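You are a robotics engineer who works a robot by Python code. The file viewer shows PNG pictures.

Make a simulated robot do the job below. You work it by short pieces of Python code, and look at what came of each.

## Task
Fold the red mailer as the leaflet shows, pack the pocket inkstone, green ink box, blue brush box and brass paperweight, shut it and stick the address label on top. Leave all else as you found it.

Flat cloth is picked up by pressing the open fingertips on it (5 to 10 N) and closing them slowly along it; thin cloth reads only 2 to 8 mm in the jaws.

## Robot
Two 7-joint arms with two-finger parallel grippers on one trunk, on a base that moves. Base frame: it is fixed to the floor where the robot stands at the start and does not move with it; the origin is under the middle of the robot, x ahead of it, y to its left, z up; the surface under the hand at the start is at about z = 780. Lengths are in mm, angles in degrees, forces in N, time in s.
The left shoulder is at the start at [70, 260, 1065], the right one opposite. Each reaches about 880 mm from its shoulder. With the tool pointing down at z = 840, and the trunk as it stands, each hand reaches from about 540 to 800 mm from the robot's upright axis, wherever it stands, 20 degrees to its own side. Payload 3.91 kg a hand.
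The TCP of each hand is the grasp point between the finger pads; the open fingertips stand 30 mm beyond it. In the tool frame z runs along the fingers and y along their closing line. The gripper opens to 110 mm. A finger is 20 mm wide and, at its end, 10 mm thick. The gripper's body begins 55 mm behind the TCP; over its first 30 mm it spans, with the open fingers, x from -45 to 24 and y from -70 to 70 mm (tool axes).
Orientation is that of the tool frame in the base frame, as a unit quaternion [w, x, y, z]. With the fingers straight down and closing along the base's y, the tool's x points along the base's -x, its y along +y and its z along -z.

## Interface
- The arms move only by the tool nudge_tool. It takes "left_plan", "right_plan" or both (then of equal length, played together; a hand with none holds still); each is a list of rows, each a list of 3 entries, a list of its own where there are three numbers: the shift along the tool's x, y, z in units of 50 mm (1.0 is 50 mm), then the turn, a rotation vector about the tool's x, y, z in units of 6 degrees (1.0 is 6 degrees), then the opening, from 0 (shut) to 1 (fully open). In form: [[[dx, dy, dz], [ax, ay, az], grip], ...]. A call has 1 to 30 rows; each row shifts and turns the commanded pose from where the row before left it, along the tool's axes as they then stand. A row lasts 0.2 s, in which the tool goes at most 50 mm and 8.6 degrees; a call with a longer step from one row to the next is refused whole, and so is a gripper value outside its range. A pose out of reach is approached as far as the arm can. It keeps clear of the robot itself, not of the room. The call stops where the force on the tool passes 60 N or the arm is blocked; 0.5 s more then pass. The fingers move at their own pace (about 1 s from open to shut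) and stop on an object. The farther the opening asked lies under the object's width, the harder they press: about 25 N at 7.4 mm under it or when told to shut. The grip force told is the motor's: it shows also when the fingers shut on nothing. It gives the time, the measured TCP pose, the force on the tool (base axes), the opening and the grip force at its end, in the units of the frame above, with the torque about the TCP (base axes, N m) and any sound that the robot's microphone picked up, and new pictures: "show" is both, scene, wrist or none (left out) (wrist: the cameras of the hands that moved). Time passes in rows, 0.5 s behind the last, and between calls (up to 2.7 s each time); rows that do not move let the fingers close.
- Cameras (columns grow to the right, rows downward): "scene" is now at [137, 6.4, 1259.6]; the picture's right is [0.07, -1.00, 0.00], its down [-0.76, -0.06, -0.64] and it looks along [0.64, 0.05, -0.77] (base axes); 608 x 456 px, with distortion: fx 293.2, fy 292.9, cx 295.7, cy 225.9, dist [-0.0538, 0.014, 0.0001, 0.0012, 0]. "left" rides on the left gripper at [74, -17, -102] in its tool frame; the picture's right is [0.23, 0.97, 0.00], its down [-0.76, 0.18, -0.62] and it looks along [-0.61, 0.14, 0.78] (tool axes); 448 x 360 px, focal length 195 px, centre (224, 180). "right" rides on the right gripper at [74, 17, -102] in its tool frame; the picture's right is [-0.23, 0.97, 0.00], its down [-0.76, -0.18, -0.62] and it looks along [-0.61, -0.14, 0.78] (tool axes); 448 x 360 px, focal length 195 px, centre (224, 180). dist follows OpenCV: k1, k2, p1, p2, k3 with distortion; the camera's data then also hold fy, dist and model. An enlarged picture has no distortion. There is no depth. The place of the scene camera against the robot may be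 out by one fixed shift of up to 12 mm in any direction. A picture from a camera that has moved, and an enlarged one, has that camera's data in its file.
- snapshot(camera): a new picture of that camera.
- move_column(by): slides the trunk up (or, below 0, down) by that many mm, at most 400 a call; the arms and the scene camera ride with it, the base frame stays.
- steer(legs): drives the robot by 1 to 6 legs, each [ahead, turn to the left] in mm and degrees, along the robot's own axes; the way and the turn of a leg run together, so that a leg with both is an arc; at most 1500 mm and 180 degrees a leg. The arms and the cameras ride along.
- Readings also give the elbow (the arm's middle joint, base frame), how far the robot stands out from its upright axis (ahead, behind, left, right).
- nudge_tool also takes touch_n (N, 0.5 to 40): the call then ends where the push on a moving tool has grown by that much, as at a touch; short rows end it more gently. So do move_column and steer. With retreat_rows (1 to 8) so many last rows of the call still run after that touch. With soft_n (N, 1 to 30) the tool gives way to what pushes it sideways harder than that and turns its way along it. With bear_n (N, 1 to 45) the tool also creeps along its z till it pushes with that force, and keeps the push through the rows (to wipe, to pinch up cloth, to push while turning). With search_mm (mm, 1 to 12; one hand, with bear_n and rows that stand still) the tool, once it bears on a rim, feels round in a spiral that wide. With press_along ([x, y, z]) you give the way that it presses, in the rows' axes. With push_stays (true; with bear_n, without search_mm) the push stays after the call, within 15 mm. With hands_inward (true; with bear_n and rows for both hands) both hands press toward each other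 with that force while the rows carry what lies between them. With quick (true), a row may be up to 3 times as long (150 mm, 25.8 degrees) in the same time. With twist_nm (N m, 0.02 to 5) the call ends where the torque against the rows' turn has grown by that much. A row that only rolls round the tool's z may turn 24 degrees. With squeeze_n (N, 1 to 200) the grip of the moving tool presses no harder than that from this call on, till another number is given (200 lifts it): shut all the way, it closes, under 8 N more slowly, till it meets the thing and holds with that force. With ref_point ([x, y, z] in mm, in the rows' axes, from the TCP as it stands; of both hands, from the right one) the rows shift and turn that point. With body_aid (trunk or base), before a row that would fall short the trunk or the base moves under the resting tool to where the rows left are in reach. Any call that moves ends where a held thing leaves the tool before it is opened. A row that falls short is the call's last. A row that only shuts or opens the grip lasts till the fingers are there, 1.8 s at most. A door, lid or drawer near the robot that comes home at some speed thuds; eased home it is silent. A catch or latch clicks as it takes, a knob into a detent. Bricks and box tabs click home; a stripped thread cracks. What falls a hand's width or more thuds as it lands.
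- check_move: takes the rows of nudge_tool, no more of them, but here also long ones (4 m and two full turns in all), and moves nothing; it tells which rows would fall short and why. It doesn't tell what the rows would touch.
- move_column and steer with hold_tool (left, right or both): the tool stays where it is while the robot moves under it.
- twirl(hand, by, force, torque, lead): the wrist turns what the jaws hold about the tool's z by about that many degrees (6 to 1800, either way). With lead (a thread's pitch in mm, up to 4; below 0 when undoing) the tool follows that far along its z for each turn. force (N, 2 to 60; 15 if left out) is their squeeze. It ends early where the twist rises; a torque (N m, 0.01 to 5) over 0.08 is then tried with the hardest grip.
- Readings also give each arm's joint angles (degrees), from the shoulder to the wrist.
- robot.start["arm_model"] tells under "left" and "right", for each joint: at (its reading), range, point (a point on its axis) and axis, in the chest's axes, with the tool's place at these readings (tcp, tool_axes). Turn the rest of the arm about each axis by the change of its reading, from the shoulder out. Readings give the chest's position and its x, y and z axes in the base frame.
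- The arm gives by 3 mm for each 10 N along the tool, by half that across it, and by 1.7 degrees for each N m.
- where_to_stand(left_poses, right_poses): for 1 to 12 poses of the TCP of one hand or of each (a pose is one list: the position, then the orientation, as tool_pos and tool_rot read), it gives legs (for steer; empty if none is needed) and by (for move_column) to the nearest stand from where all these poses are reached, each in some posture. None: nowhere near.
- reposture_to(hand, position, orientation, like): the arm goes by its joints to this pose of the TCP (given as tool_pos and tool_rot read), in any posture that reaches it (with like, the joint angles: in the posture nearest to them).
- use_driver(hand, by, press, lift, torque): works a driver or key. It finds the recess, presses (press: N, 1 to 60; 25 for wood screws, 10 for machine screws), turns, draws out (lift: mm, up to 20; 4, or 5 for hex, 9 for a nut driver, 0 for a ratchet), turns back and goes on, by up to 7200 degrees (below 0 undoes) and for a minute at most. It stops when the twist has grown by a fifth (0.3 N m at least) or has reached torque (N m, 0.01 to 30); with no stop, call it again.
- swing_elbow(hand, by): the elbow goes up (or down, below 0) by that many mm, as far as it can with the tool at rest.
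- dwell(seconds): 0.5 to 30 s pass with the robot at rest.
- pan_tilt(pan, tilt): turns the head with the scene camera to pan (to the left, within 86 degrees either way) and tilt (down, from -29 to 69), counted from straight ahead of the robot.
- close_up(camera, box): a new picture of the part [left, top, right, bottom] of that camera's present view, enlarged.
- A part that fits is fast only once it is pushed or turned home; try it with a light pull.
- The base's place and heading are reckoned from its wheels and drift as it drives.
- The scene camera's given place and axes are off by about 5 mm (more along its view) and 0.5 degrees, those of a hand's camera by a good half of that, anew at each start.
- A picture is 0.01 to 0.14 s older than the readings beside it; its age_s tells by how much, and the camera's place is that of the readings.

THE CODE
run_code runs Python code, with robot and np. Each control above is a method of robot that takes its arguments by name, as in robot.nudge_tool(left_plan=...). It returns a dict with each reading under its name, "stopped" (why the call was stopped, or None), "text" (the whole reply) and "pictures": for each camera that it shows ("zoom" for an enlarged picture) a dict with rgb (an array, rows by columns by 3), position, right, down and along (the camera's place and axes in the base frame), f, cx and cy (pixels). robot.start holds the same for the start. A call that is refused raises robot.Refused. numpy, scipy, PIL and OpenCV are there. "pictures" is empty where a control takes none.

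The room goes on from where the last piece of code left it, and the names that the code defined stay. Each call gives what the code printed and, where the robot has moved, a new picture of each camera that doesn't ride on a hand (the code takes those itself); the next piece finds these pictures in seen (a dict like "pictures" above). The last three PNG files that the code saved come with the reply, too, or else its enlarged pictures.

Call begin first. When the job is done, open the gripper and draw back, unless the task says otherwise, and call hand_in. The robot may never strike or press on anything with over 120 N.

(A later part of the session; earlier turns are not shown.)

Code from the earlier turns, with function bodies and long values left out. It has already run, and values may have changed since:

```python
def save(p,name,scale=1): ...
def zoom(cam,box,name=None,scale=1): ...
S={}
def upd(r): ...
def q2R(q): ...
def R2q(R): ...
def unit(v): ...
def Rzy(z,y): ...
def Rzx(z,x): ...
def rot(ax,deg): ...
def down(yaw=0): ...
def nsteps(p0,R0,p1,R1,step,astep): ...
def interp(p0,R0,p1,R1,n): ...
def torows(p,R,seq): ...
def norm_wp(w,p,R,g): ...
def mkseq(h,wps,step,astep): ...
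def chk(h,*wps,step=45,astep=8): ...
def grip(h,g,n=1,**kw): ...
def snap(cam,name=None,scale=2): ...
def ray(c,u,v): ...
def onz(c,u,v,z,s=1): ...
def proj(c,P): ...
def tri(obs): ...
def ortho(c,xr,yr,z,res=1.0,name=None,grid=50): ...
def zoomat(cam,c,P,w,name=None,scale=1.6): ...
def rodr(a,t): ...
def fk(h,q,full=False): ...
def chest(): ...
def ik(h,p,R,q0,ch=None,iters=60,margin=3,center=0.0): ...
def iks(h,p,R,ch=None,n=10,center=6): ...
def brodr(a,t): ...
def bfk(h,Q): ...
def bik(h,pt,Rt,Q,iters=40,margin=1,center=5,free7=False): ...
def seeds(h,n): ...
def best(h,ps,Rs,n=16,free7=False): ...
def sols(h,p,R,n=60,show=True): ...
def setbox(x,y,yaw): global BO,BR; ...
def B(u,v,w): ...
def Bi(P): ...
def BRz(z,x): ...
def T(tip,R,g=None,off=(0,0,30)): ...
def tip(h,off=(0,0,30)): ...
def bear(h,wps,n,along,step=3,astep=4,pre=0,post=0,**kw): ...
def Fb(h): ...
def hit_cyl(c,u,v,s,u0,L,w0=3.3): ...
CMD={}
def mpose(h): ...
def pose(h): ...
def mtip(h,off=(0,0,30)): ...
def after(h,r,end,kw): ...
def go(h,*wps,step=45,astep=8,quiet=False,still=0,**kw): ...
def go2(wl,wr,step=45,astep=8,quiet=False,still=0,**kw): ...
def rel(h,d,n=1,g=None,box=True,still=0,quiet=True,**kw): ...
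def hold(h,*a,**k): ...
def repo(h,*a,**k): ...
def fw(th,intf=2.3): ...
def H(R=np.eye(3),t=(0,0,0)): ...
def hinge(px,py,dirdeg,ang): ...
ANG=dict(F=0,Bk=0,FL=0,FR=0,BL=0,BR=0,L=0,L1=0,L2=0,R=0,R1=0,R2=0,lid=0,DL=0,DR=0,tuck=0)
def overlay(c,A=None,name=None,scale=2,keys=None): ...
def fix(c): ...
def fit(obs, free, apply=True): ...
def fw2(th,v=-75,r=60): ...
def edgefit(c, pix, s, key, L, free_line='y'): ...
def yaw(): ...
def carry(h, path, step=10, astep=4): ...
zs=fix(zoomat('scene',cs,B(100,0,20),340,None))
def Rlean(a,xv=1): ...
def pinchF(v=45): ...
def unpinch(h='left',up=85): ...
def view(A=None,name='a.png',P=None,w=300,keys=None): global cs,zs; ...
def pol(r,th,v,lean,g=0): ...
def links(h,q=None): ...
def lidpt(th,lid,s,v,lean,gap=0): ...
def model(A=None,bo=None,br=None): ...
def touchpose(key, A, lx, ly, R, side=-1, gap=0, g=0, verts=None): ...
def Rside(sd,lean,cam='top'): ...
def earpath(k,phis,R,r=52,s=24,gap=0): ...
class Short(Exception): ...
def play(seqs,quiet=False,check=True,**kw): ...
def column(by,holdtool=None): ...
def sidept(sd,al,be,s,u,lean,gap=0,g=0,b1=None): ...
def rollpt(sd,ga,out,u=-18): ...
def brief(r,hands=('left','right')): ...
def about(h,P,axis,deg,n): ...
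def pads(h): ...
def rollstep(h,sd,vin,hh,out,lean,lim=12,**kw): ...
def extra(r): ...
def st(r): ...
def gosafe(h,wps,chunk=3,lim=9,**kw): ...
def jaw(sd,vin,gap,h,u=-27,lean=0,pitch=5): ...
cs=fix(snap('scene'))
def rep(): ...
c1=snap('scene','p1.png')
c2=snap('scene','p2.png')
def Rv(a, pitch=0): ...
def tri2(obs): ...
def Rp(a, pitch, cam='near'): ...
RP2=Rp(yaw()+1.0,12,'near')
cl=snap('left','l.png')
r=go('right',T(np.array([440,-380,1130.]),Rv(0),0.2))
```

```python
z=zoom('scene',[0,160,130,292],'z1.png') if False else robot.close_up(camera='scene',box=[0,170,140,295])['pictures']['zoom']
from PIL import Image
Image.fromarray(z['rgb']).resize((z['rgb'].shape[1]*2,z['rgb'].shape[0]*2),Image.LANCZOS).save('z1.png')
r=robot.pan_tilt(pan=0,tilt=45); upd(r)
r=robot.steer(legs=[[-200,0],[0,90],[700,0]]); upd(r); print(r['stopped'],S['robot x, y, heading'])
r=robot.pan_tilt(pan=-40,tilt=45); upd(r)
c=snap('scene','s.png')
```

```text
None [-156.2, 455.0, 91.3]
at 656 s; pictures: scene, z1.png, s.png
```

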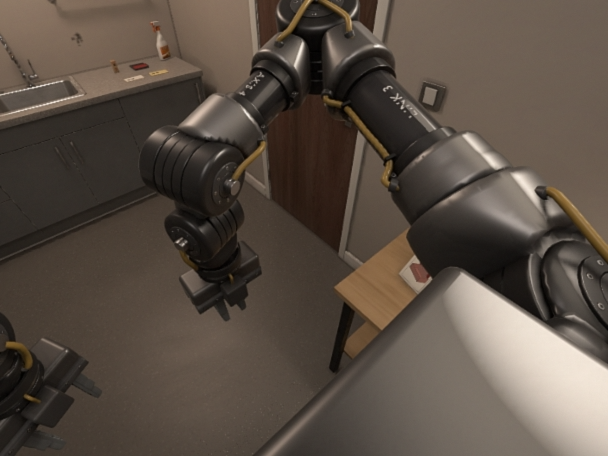

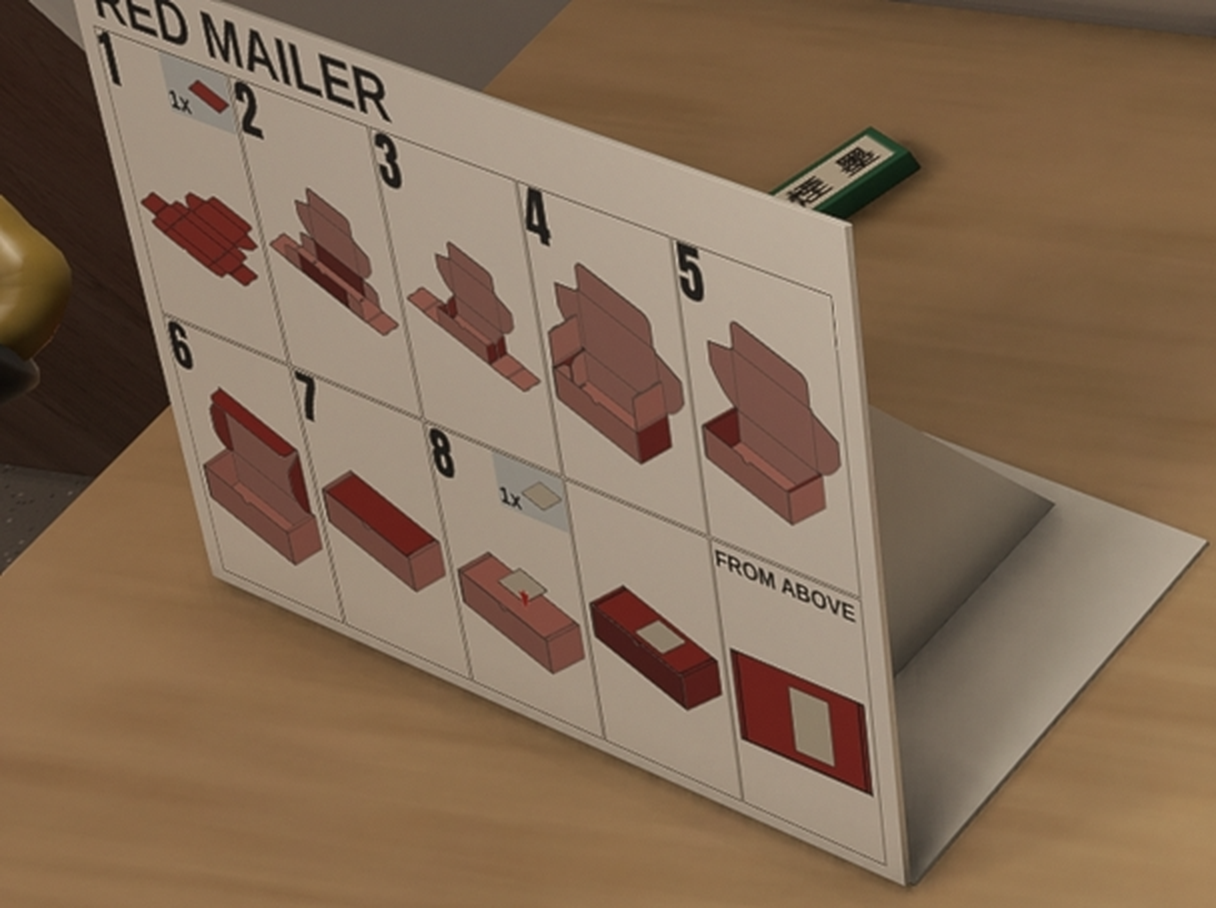

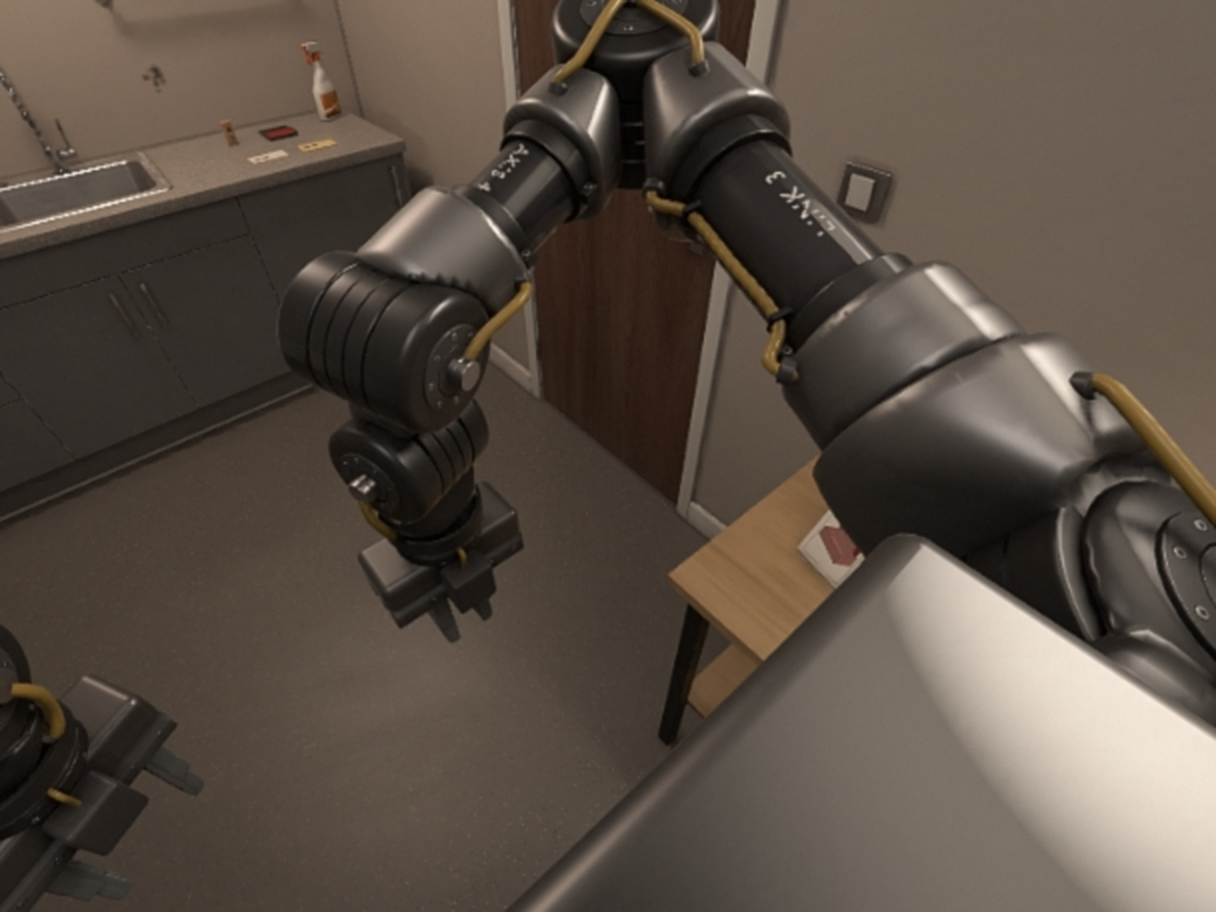

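```python
print('table corner', onz(c,669,574,780,2), 'leg', onz(c,668,742,0,2), 'wall base', onz(c,700,530,0,2), onz(c,535,392,0,2))
def drive(legs):
    r=robot.steer(legs=legs); upd(r); CMD.clear(); print(r['stopped'],S['robot x, y, heading'], extra(r)); return r
r=drive([[500,0],[0,-30],[850,0]])
x,y,hd=S['robot x, y, heading']
r=drive([[0,-75-hd]])
r=robot.pan_tilt(pan=5,tilt=42); upd(r)
c=snap('scene','s.png')
```

```text
table corner [336.09 916.09 780.  ] leg [387.51 866.18   0.  ] wall base [ 955.28 1299.48    0.  ] [ 941.53 2264.01    0.  ]
None [238.4, 1698.9, 62.8] 
None [236.6, 1698.6, -71.7]
at 672 s; pictures: scene, s.png
```

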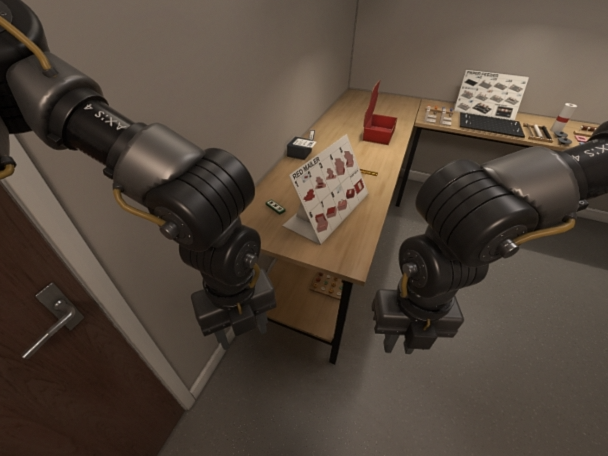

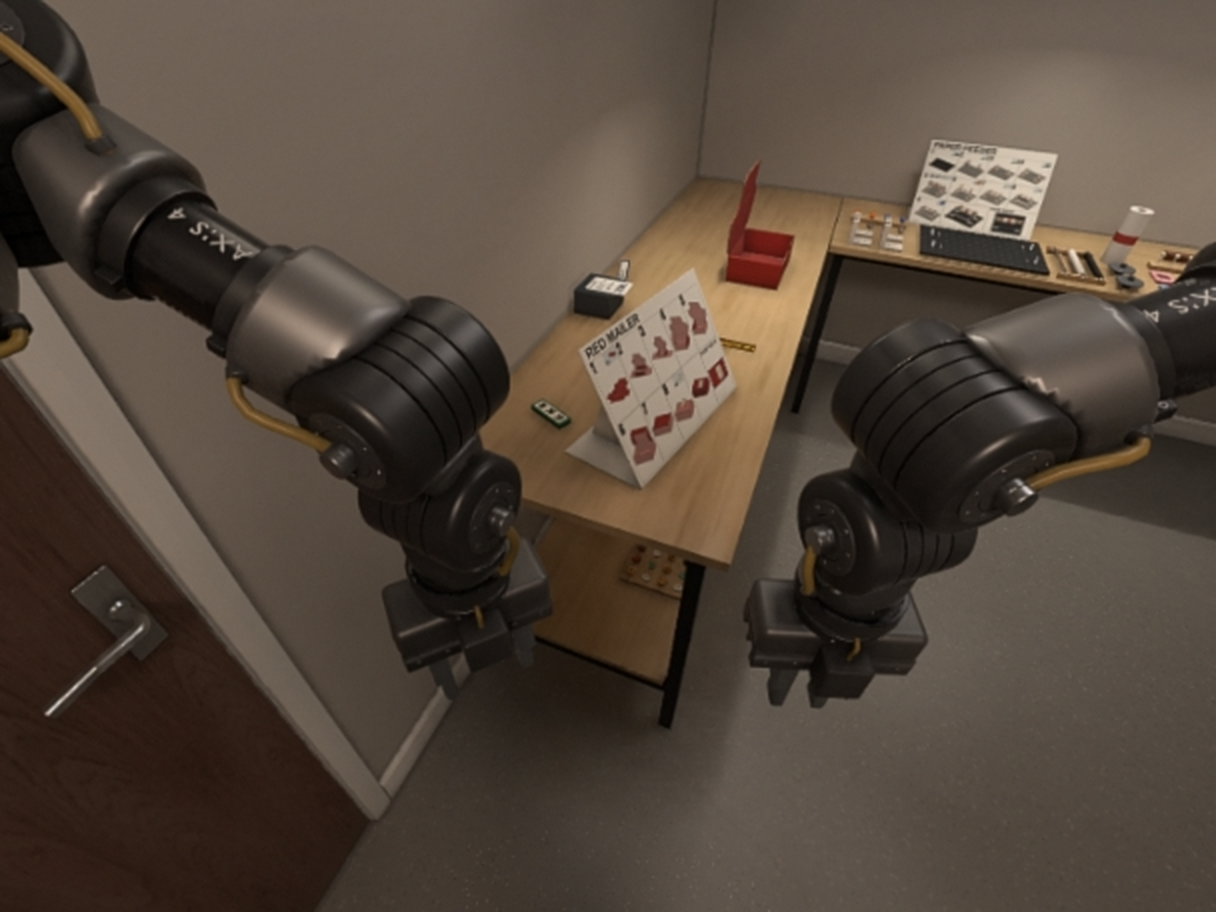

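```python
f=lambda u,v,z: np.round(onz(c,u,v,z,2))
print('corner',f(731,563,780),'end edge',f(525,498,780),'leg',f(665,726,0),'wall base',f(385,812,0),f(455,690,0),'table/wall',f(697,178,780),f(480,428,780))
print('green',f(535,403,798),f(567,423,798),'leaflet',f(641,489,780),f(566,451,780),f(738,391,780),f(578,347,1060),f(693,268,1060))
print('box',f(727,278,780),f(777,288,780), 'stands',S['stands out'])
```

```text
corner [320. 888. 780.] end edge [725. 892. 780.] leg [379. 866.  -0.] wall base [ 944. 1349.    0.] [ 959. 1008.    0.] table/wall [  963. -1173.   780.] [919. 743. 780.]
green [837. 634. 798.] [739. 671. 798.] leaflet [527. 779. 780.] [711. 737. 780.] [425. 377. 780.] [ 667.  761. 1060.] [ 572.  368. 1060.]
box [ 596. -215.  780.] [ 436. -211.  780.] stands [493.0, 284.0, 400.0, 434.0]
at 672 s; pictures: none, as the robot has not moved
```

```python
r=drive([[480,0]])
x,y,hd=S['robot x, y, heading']
r=drive([[0,-86-hd]])
r=robot.pan_tilt(pan=25,tilt=52); upd(r)
c=snap('scene','s.png')
z=zoomat('scene',c,np.array([770,660,800.]),200,'z1.png',1.6)
print(mtip('left'),mtip('right'),S['left_elbow'])
```

```text
None [398.6, 1241.8, -71.4] 
None [392.7, 1246.9, -86.0] 
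[ 538.07  873.11 1131.4 ] [ 280.44  853.46 1129.  ] [736.9, 855.1, 1541.5]
at 679 s; pictures: scene, s.png, z1.png
```

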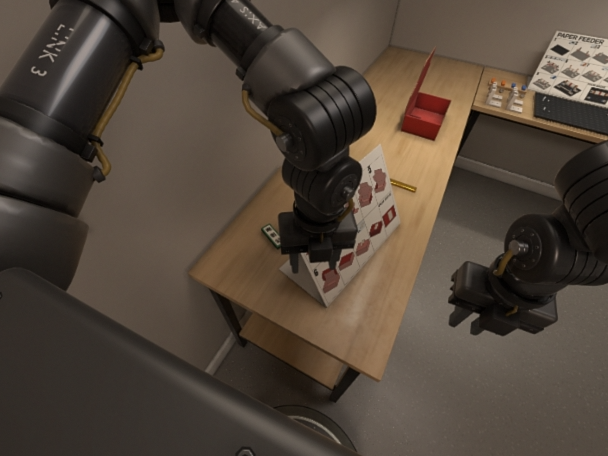

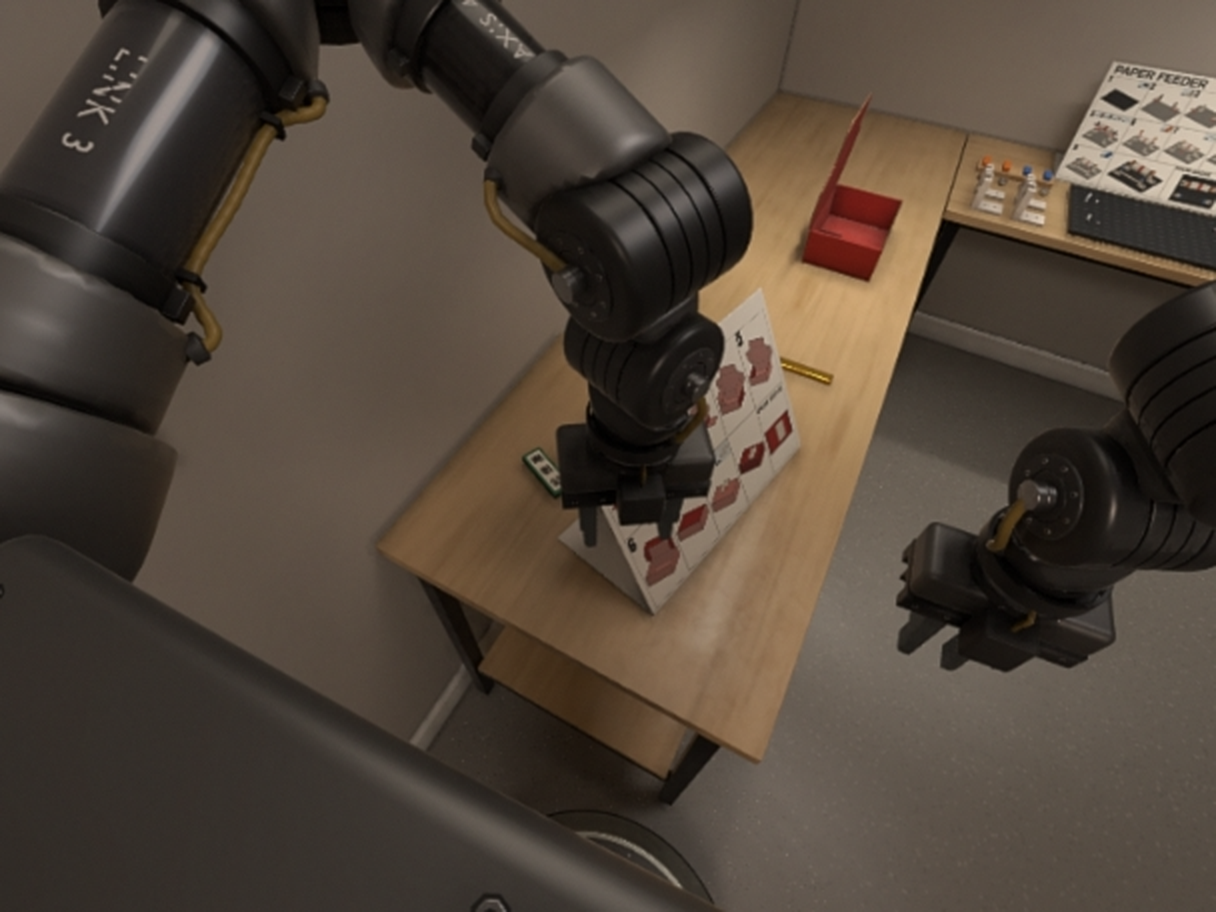

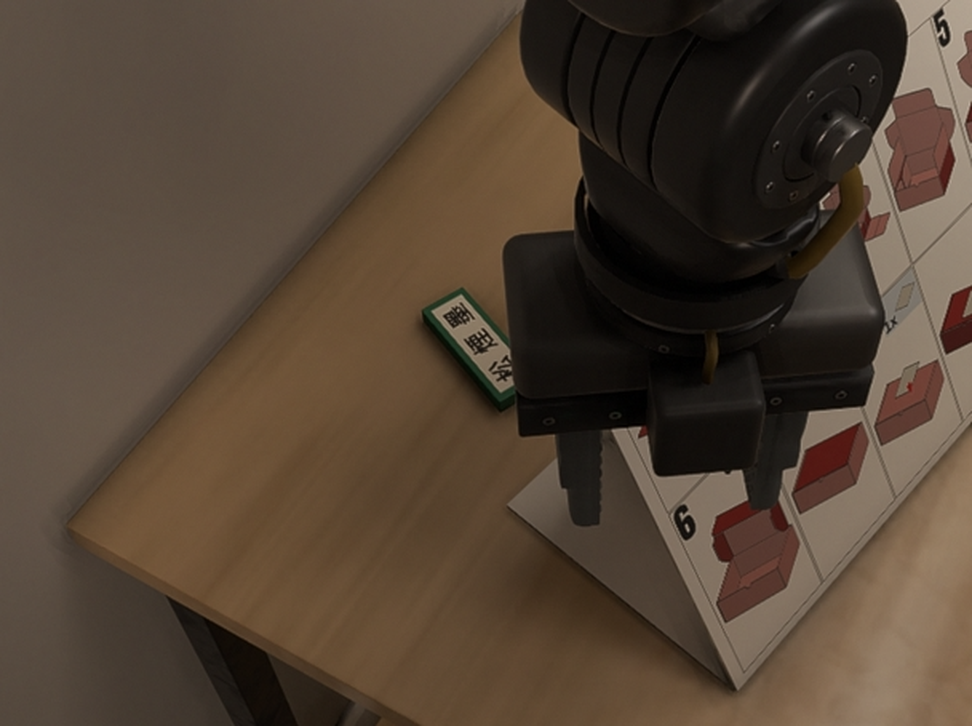

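```python
print('green',[np.round(onz(z,u,v,796,1.6)) for u,v in ((421,310),(462,288),(500,402))],'wall/table',np.round(onz(z,68,524,780,1.6)),np.round(onz(z,520,8,780,1.6)),'foot',np.round(onz(z,509,507,780,1.6)),np.round(onz(z,736,690,780,1.6)), np.round(onz(c,762,289,1060,2)))
r=drive([[-40,0]])
RG=Rv(-21)
for P in ((600,700,1135),(690,650,1135),(760,640,1130)):
    r=go('left',T(np.array(P,float),RG,0.5),step=35,still=1,quiet=True); print(np.round(mtip('left')),S['left_elbow'],S['stands out'],S['left_joint angles'])
    if S['left_elbow'][0]>835: break
cl=snap('left','l.png')
```

```text
green [array([842., 642., 796.]), array([827., 611., 796.]), array([751., 682., 796.])] wall/table [954. 893. 780.] [958. 309. 780.] foot [709. 742. 780.] [524. 783. 780.] [ 570.  363. 1060.]
None [391.4, 1283.5, -86.0] 
[ 598.  698. 1132.] [739.1, 880.2, 1512.7] [659.0, 284.0, 399.0, 433.0] [110.0, 12.6, -125.5, 81.6, -62.3, 23.7, 43.6]
[ 689.  650. 1134.] [761.3, 878.2, 1490.3] [715.0, 284.0, 424.0, 434.0] [107.0, 15.9, -128.2, 63.6, -66.4, 29.2, 23.1]
[ 760.  641. 1131.] [781.3, 880.3, 1474.3] [728.0, 284.0, 446.0, 434.0] [104.5, 19.5, -129.4, 54.7, -68.5, 30.7, 11.3]
at 685 s; pictures: scene, l.png
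```

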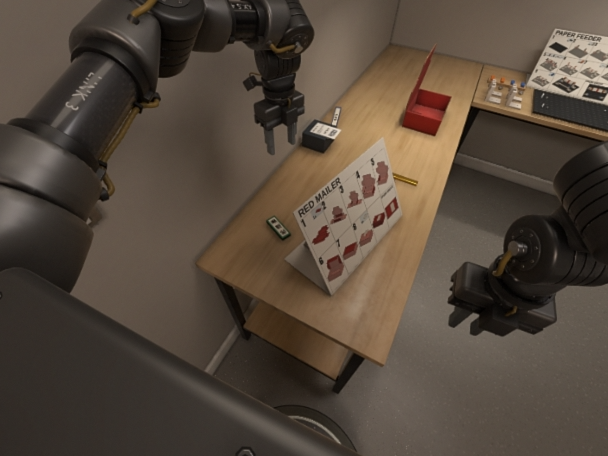

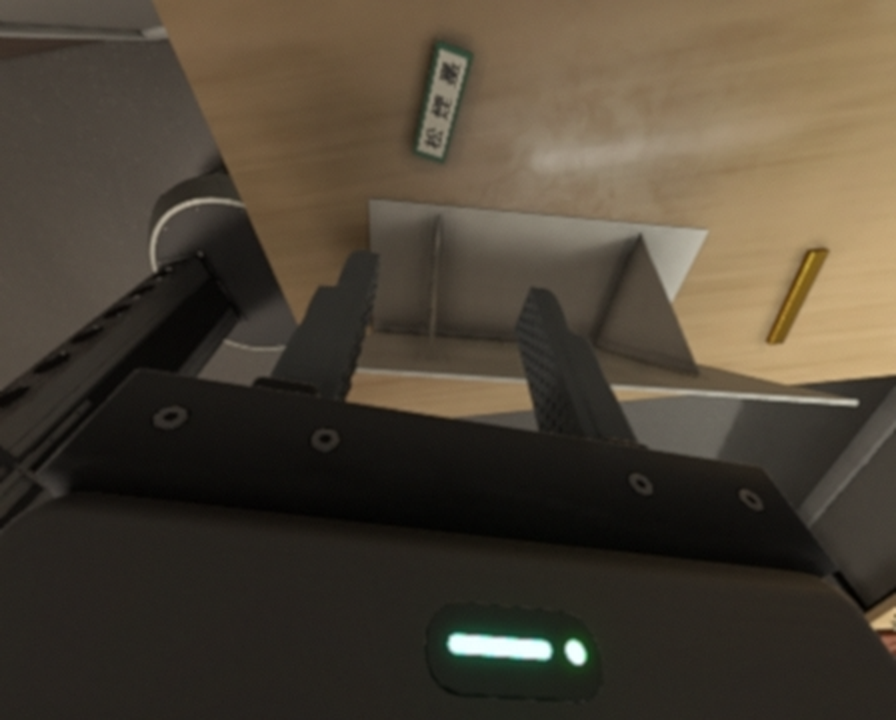

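```python
RG=Rv(-24)
r=go('left',T(np.array([792,646,1120.]),RG,0.55),step=35,still=0,quiet=True)
r=column(-160); CMD.clear(); print(S['left_elbow'])
r=go('left',T(np.array([790,646,850.]),RG,0.55),step=30,still=2); print(S['left_elbow'],S['stands out'])
cl=snap('left','l.png')
ortho(cl,(710,870),(570,730),796,0.2,'o.png',grid=20)
```

```text
t=688 left tipB=[251.3 943.4 180.9] zB=[-0. -0. -1.] FB=[ 0.7  0.3 -0.8] gap=60.4 gf=0 J=[ 104   22 -131   55  -67   31    6]
 right tipB=[-262.8 1191.4  188.9] zB=[ 0. -0. -1.] FB=[ 0.6  0.5 -0.1] gap=22.3 gf=0 J=[ 108   19 -109  133  -69    4   21]
[801.9, 887.8, 1308.6]
t=690 left tipB=[249.9 940.2  68.4] zB=[-0.  0. -1.] FB=[ 0.1 -0.3 -0.7] gap=60.4 gf=0 J=[  90   20 -126   44  -63   25    2]
[786.9, 875.0, 1223.3] [726.0, 284.0, 451.0, 434.0]
at 690 s; pictures: scene, l.png, o.png
```

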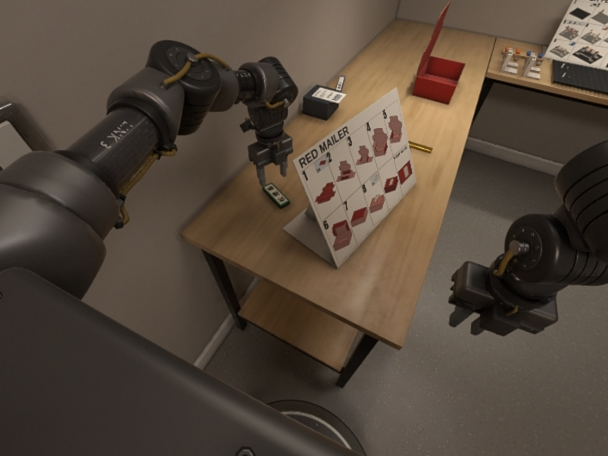

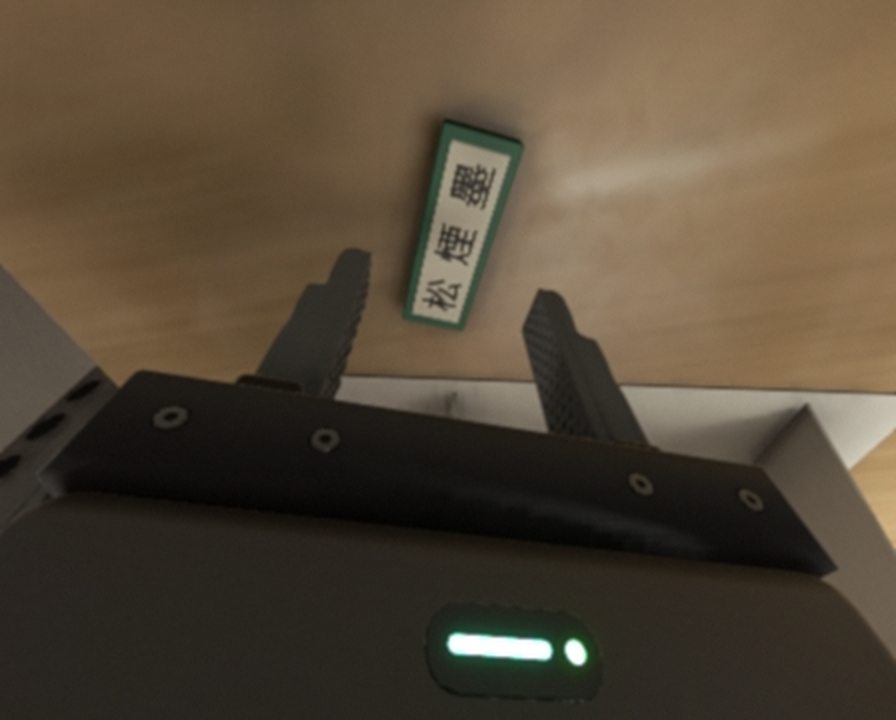

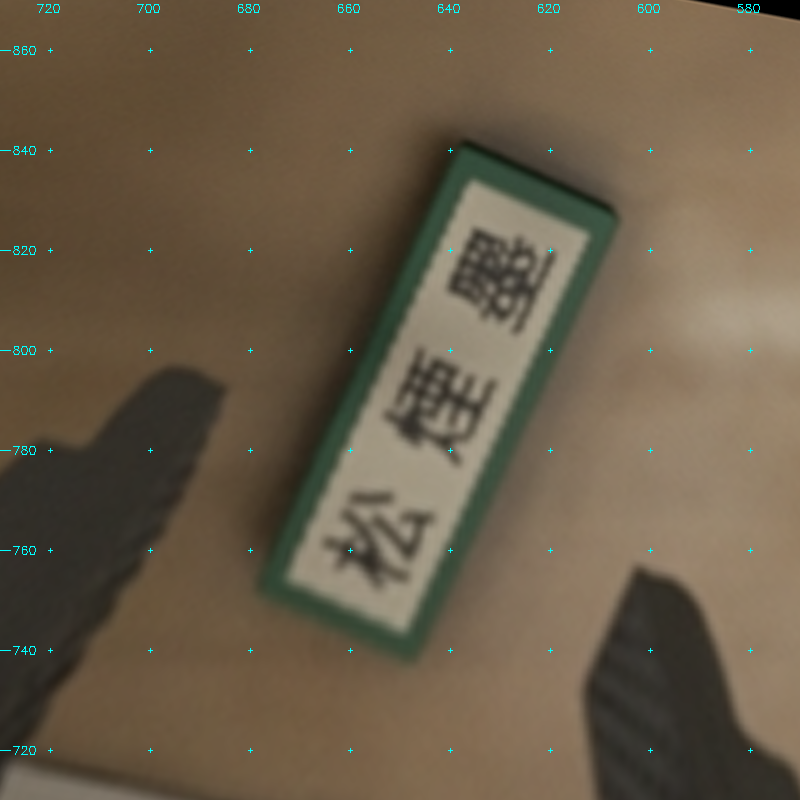

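```python
RG=Rv(-24.8); PG=np.array([789,642.6,0])
r=go('left',T(PG+[0,0,815],RG,0.55),step=20,still=2)
cl=snap('left','l.png')
P=[onz(cl,*proj(cl,np.array([x,y,796.]))[0],796) for x,y in ((840,638),)]
ortho(cl,(710,870),(570,730),796,0.2,'o.png',grid=20)
```

```text
t=691 left tipB=[247.9 936.3  35. ] zB=[ 0.    0.01 -1.  ] FB=[-0.4 -0.1  0.9] gap=60.4 gf=0 J=[  85   17 -128   36  -60   28    0]
at 691 s; pictures: scene, l.png, o.png
```

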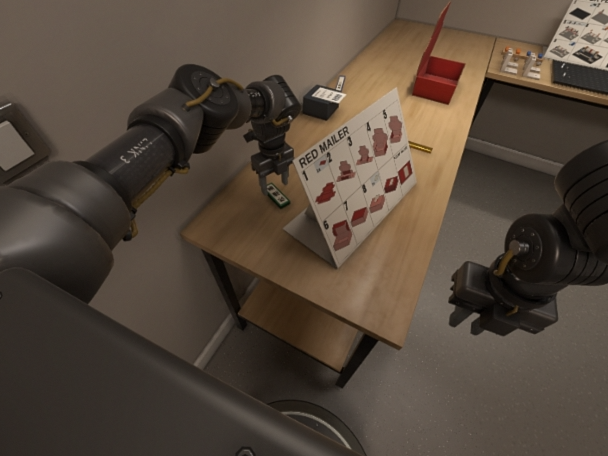

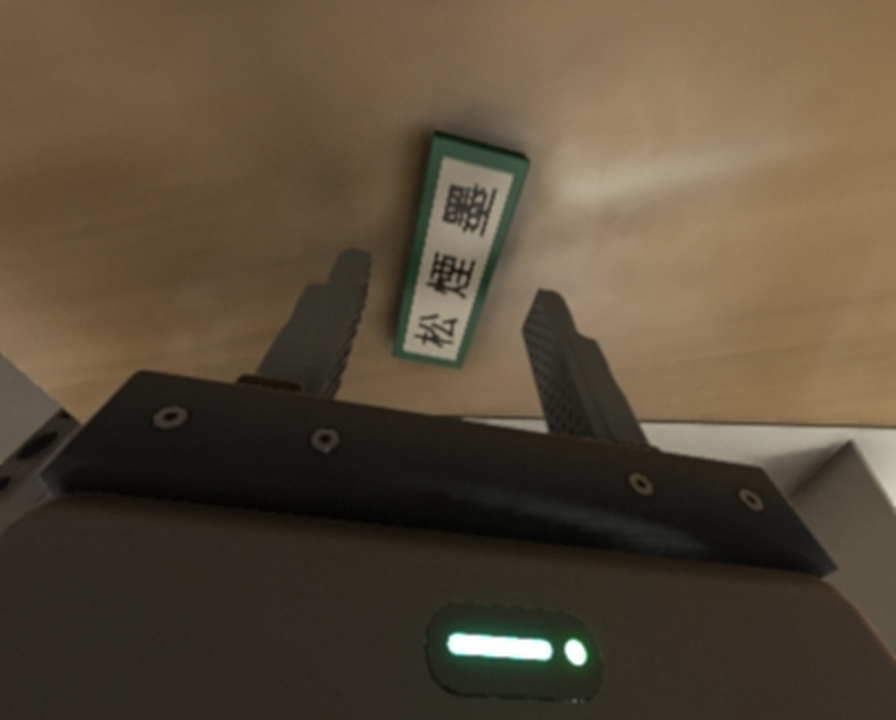

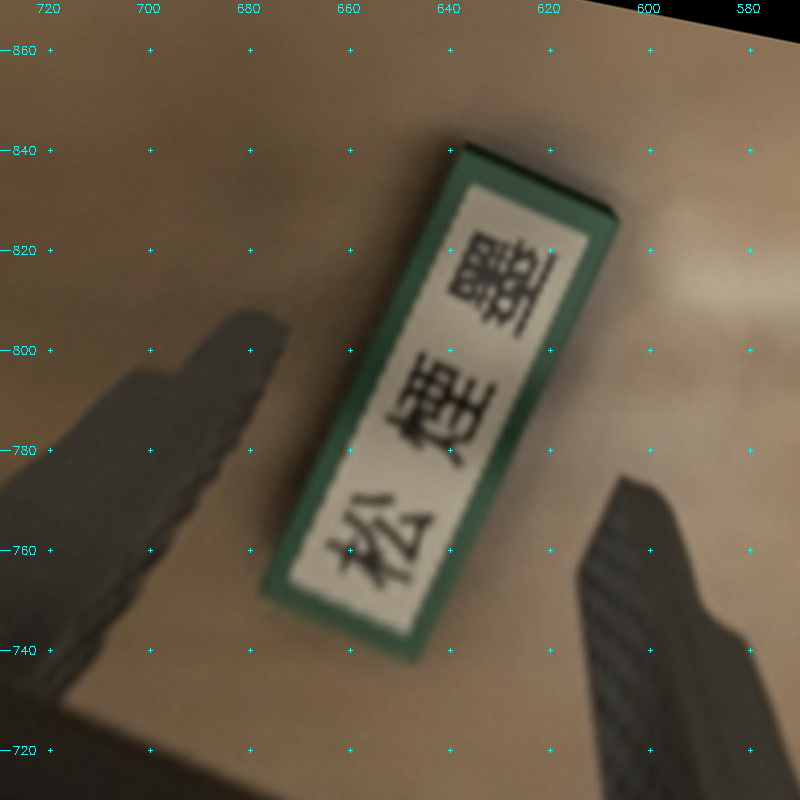

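```python
r=go('left',T(PG+[0,0,784.5],RG,0.5),step=10,still=1,touch_n=4); print(r['stopped'],mtip('left'))
r=grip('left',0.15,1,squeeze_n=12); st(r)
zG=mtip('left')[2]-780
r=go('left',T(PG+[0,0,860],RG),step=30,still=1); print(S['left_finger_gap'])
cl=snap('left','l.png')
r=go('left',T(np.array([790,646,970.]),RG),step=35,still=0); print(S['left_elbow'])
r=column(165); CMD.clear(); print(mtip('left'))
```

```text
t=693 left tipB=[248.1 936.1   3.6] zB=[-0.01  0.   -1.  ] FB=[-1.4  0.   0.6] gap=54.6 gf=0 J=[  81   14 -131   30  -57   31   -1]
None [788.44 641.8  783.6 ]
t=694 left tipB=[248.5 936.1   3.8] zB=[-0.  0. -1.] FB=[-1.  -0.4 -1.1] gap=35.3 gf=12 J=[  81   14 -131   30  -57   31   -1]
R [-261.71 1190.98  188.6 ] [ 0.4 -0.  -0.8]  L [248.52 936.13   3.8 ] [-1.   -0.39 -1.1 ] 
t=696 left tipB=[248.4 939.2  79.2] zB=[-0.  0. -1.] FB=[ 0.1 -0.2  0.6] gap=35.3 gf=12 J=[  90   20 -124   44  -65   24    0]
35.3
t=697 left tipB=[250.6 939.2 190.3] zB=[ 0.  0. -1.] FB=[0.7 0.7 0.1] gap=35.3 gf=12 J=[ 102   22 -123   49  -75   27   -1]
[796.6, 883.6, 1299.0]
t=700 left tipB=[251.2 937.3 353.9] zB=[-0.  0. -1.] FB=[-0.2 -0.3 -1. ] gap=35.3 gf=12 J=[ 102   22 -125   50  -74   28    0]
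 right tipB=[-261.3 1190.1  353.4] zB=[ 0.  0. -1.] FB=[-0.1 -0.2 -0.4] gap=22.3 gf=0 J=[ 108   19 -109  133  -69    4   21]
[ 791.54  643.11 1133.9 ]
at 700 s; pictures: scene, l.png
```

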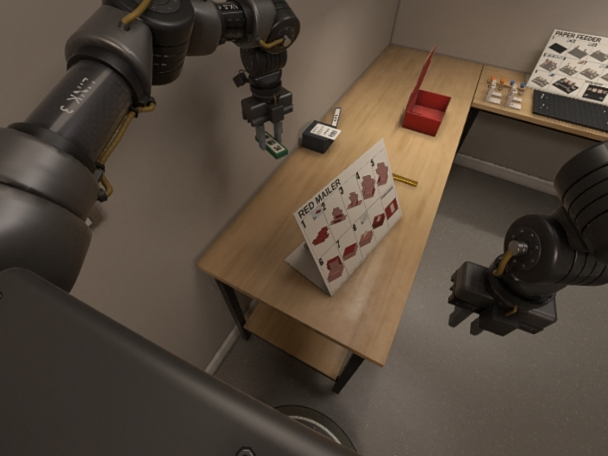

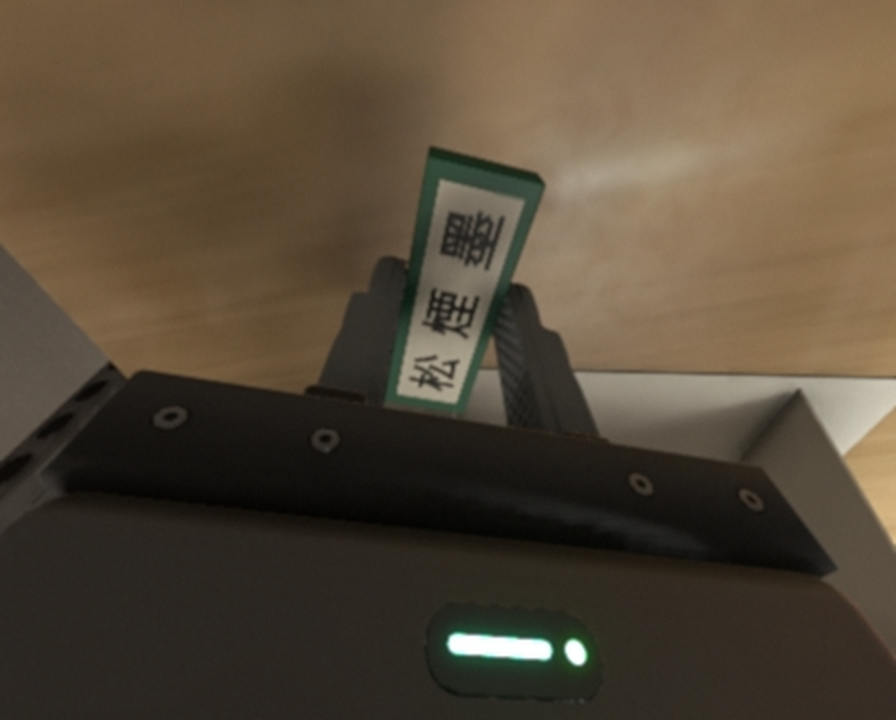

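```python
r=go('left',T(np.array([690,660,1135.]),RG),T(np.array([600,740,1135.]),Rv(-35)),T(np.array([540,900,1135.]),Rv(-50)),step=40); print(S['stands out'],S['left_finger_gap'])
r=robot.pan_tilt(pan=0,tilt=45); upd(r)
r=drive([[0,14],[-440,0]])
x,y,hd=S['robot x, y, heading']
a=np.degrees(np.arctan2(950-y,-190-x)); d=np.hypot(950-y,-190-x)
r=drive([[0,a-hd],[d,0]])
x,y,hd=S['robot x, y, heading']
r=drive([[0,-90-hd],[700,0]])
c=snap('scene','s.png'); print(S['left_finger_gap'])
```

```text
t=702 left tipB=[  -2.2 1193.8  353.6] zB=[ 0.01  0.   -1.  ] FB=[ 0.1 -0.6  0.1] gap=35.3 gf=12 J=[ 108   16 -109  128  -69    6   57]
[497.0, 284.0, 411.0, 434.0] 35.3
None [244.9, 1713.9, -71.2] 
None [-203.8, 971.2, -122.6] 
None [-199.5, 266.1, -90.3] 
35.3
at 720 s; pictures: scene, s.png
```

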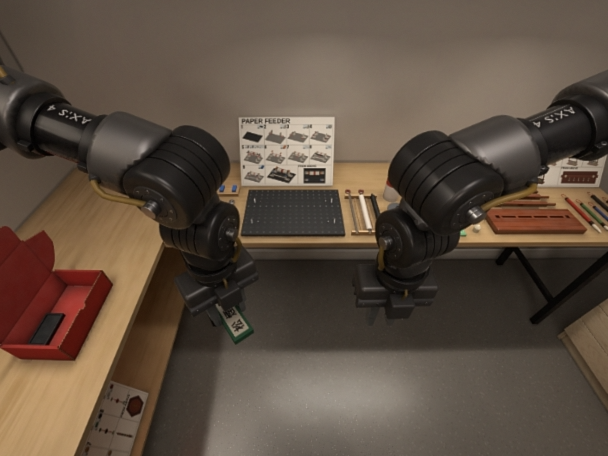

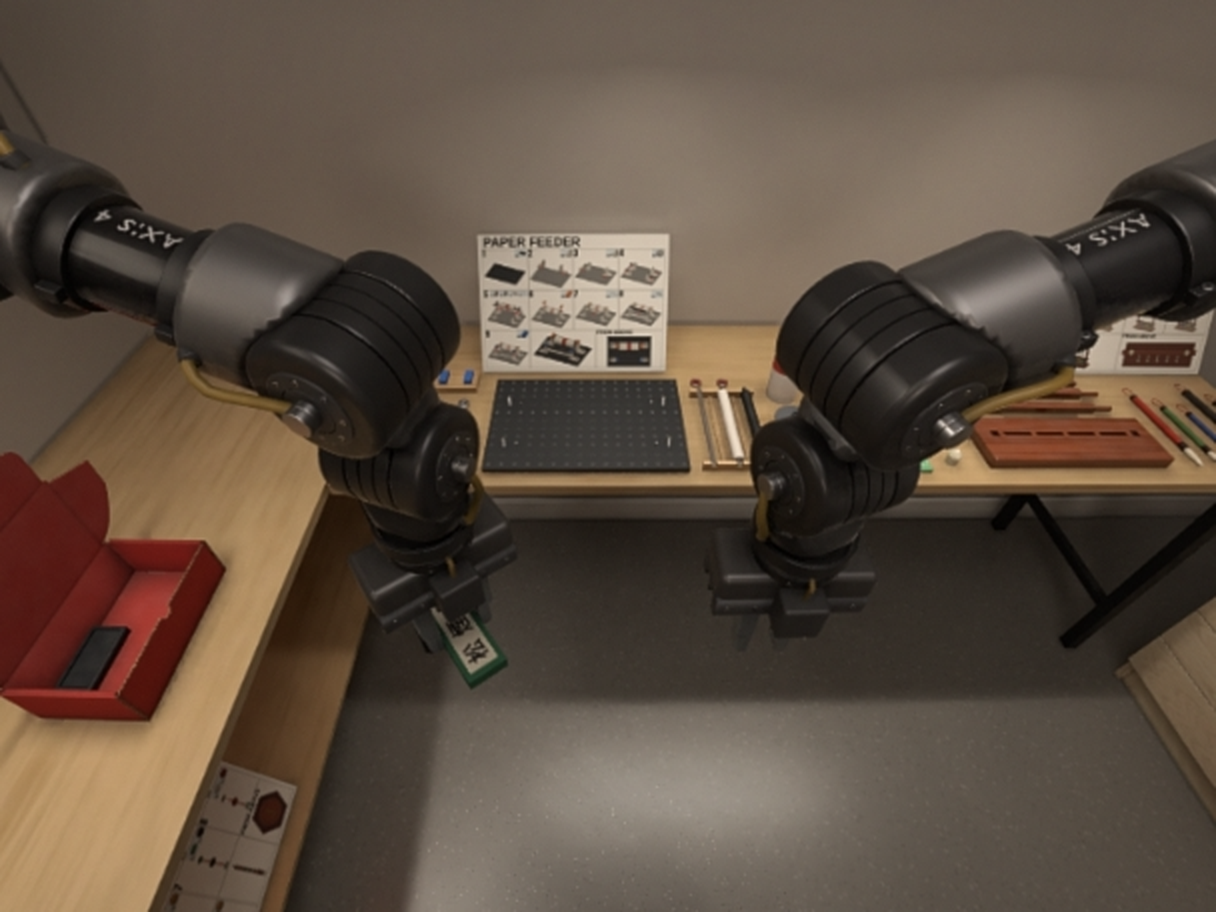

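```python
cf=fix(c) if False else c
f=lambda u,v,z: np.round(onz(c,u,v,z,2))
print('box front-left bottom',f(150,720,780),'front-right',f(226,568,780),'table edge',f(329,485,780),f(150,900,780),'2nd table',f(600,487,780),f(1100,485,780))
print('expected', B(-80,128,0),B(-80,-128,0))
```

```text
box front-left bottom [ 420. -174.  780.] front-right [ 420. -429.  780.] table edge [ 300. -619.  780.] [314.  30. 780.] 2nd table [-219. -613.  780.] [-1196.  -613.   780.]
expected [ 464.61 -167.96  780.  ] [ 465.95 -423.96  780.  ]
at 720 s; pictures: none, as the robot has not moved
```

```python
r=drive([[490,0]])
x,y,hd=S['robot x, y, heading']
r=drive([[0,-1-hd]])
x,y,hd=S['robot x, y, heading']
r=drive([[0,-1-hd],[15-x,0]]) if abs(hd+1)>1 else drive([[15-x,0]])
r=go('left',T(np.array([480,60,1135.]),Rv(70)),quiet=True)
r=go('right',T(np.array([450,-520,1135.]),Rv(0)),quiet=True)
r=column(-200); CMD.clear()
r=robot.pan_tilt(pan=0,tilt=58); upd(r)
setbox(BO[0]-42,BO[1]-3,-0.5)
view(ANG,'a.png',B(0,0,90),220)
```

```text
None [-204.2, -223.8, -90.2] 
None [-201.7, -230.2, -0.3] 
None [5.2, -227.4, -0.4] 
t=736 left tipB=[-63.3 357.7 151.1] zB=[ 0.  0. -1.] FB=[-0.3 -0.1 -0.5] gap=35.3 gf=12 J=[ 110   42 -116  117  -72    7   53]
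 right tipB=[ -97.4 -226.   153.9] zB=[ 0. -0. -1.] FB=[ 0.2 -0.   0.2] gap=22.3 gf=0 J=[ 110   43 -116  123  -72    6  -12]
at 738 s; pictures: scene, a.png
```

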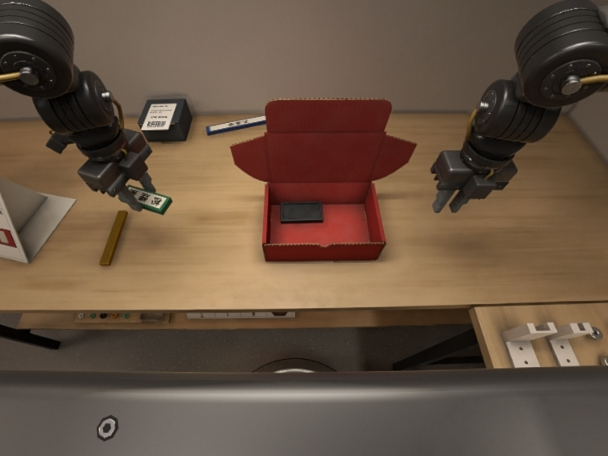

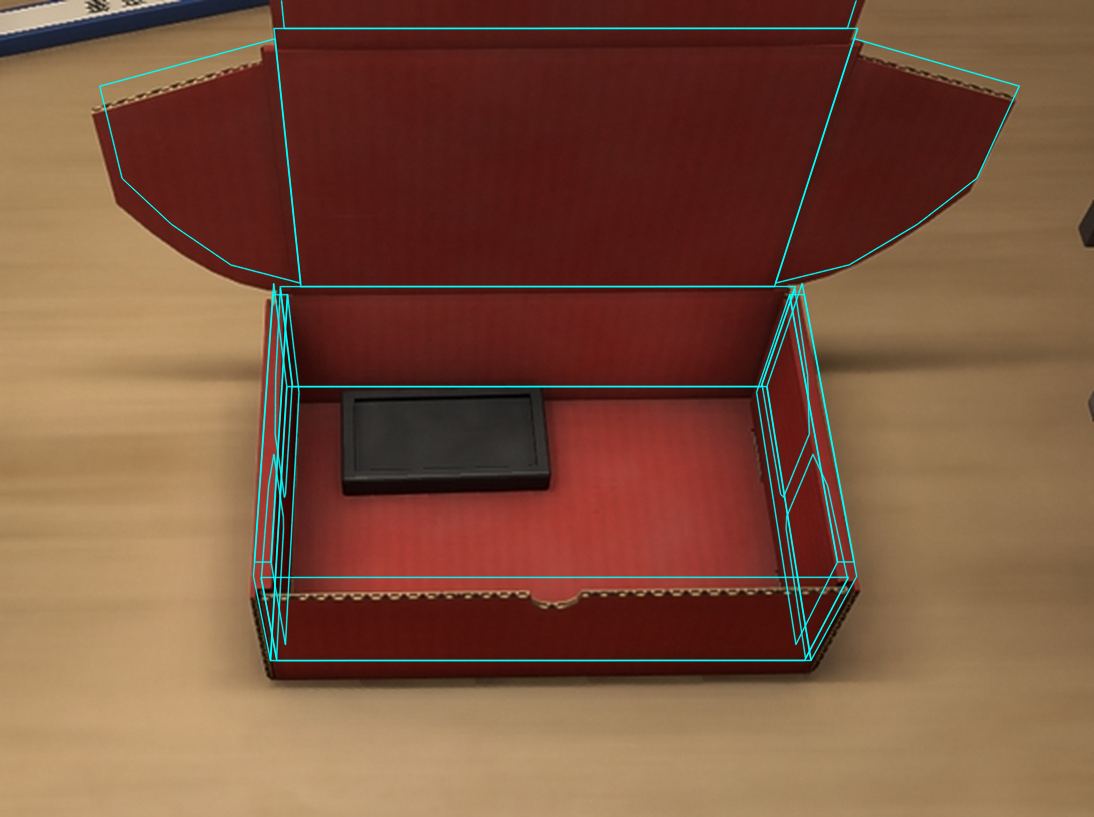

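```python
def fitbox(pairs,apply=True):
    # pairs: (measured base xy, model uv)
    P=np.array([p[:2] for p,q in pairs],float); Q=np.array([q for p,q in pairs],float)
    pm,qm=P.mean(0),Q.mean(0); A=P-pm; Bq=Q-qm
    th=np.arctan2((Bq[:,0]*A[:,1]-Bq[:,1]*A[:,0]).sum(),(Bq*A).sum())
    R2=np.array([[np.cos(th),-np.sin(th)],[np.sin(th),np.cos(th)]]); o=pm-R2@qm
    print('fit',np.round(o,1),round(np.degrees(th),2),'res',np.round((P-o)@R2-Q,1).tolist())
    if apply: setbox(o[0],o[1],np.degrees(th))
g=lambda u,v,z: onz(zs,u,v,z,1.8)
fitbox([(g(298,402,783),(77,118.5)),(g(751,398,783),(77,-118.5)),(g(271,680,780),(-81,128)),(g(812,673,780),(-81,-128))])
print('stone',[np.round(Bi(g(u,v,783)),1) for u,v in ((343,495),(549,490))])
RV=Rv(90+yaw())
r=go('left',T(B(-20,200,140),RV),T(B(-5,-58,130),RV),T(B(2,-60,70),RV),still=2)
cl=snap('left','l.png')
z=zoomat('scene',cs,B(0,-40,60),130,'z1.png',1.6)
```

```text
fit [ 496.5 -298.1] 0.21 res [[0.0, 0.4], [-0.3, -0.4], [-0.1, -1.2], [0.4, 1.3]]
stone [array([19. , 94.4,  3. ]), array([20.7, -9.3,  3. ])]
t=740 left tipB=[  1.2 -61.   69.9] zB=[-0.  0. -1.] FB=[ 0.6 -0.   0.4] gap=35.3 gf=12 J=[  95  -24 -117   62  -67   18   88]
at 740 s; pictures: scene, l.png, z1.png
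```

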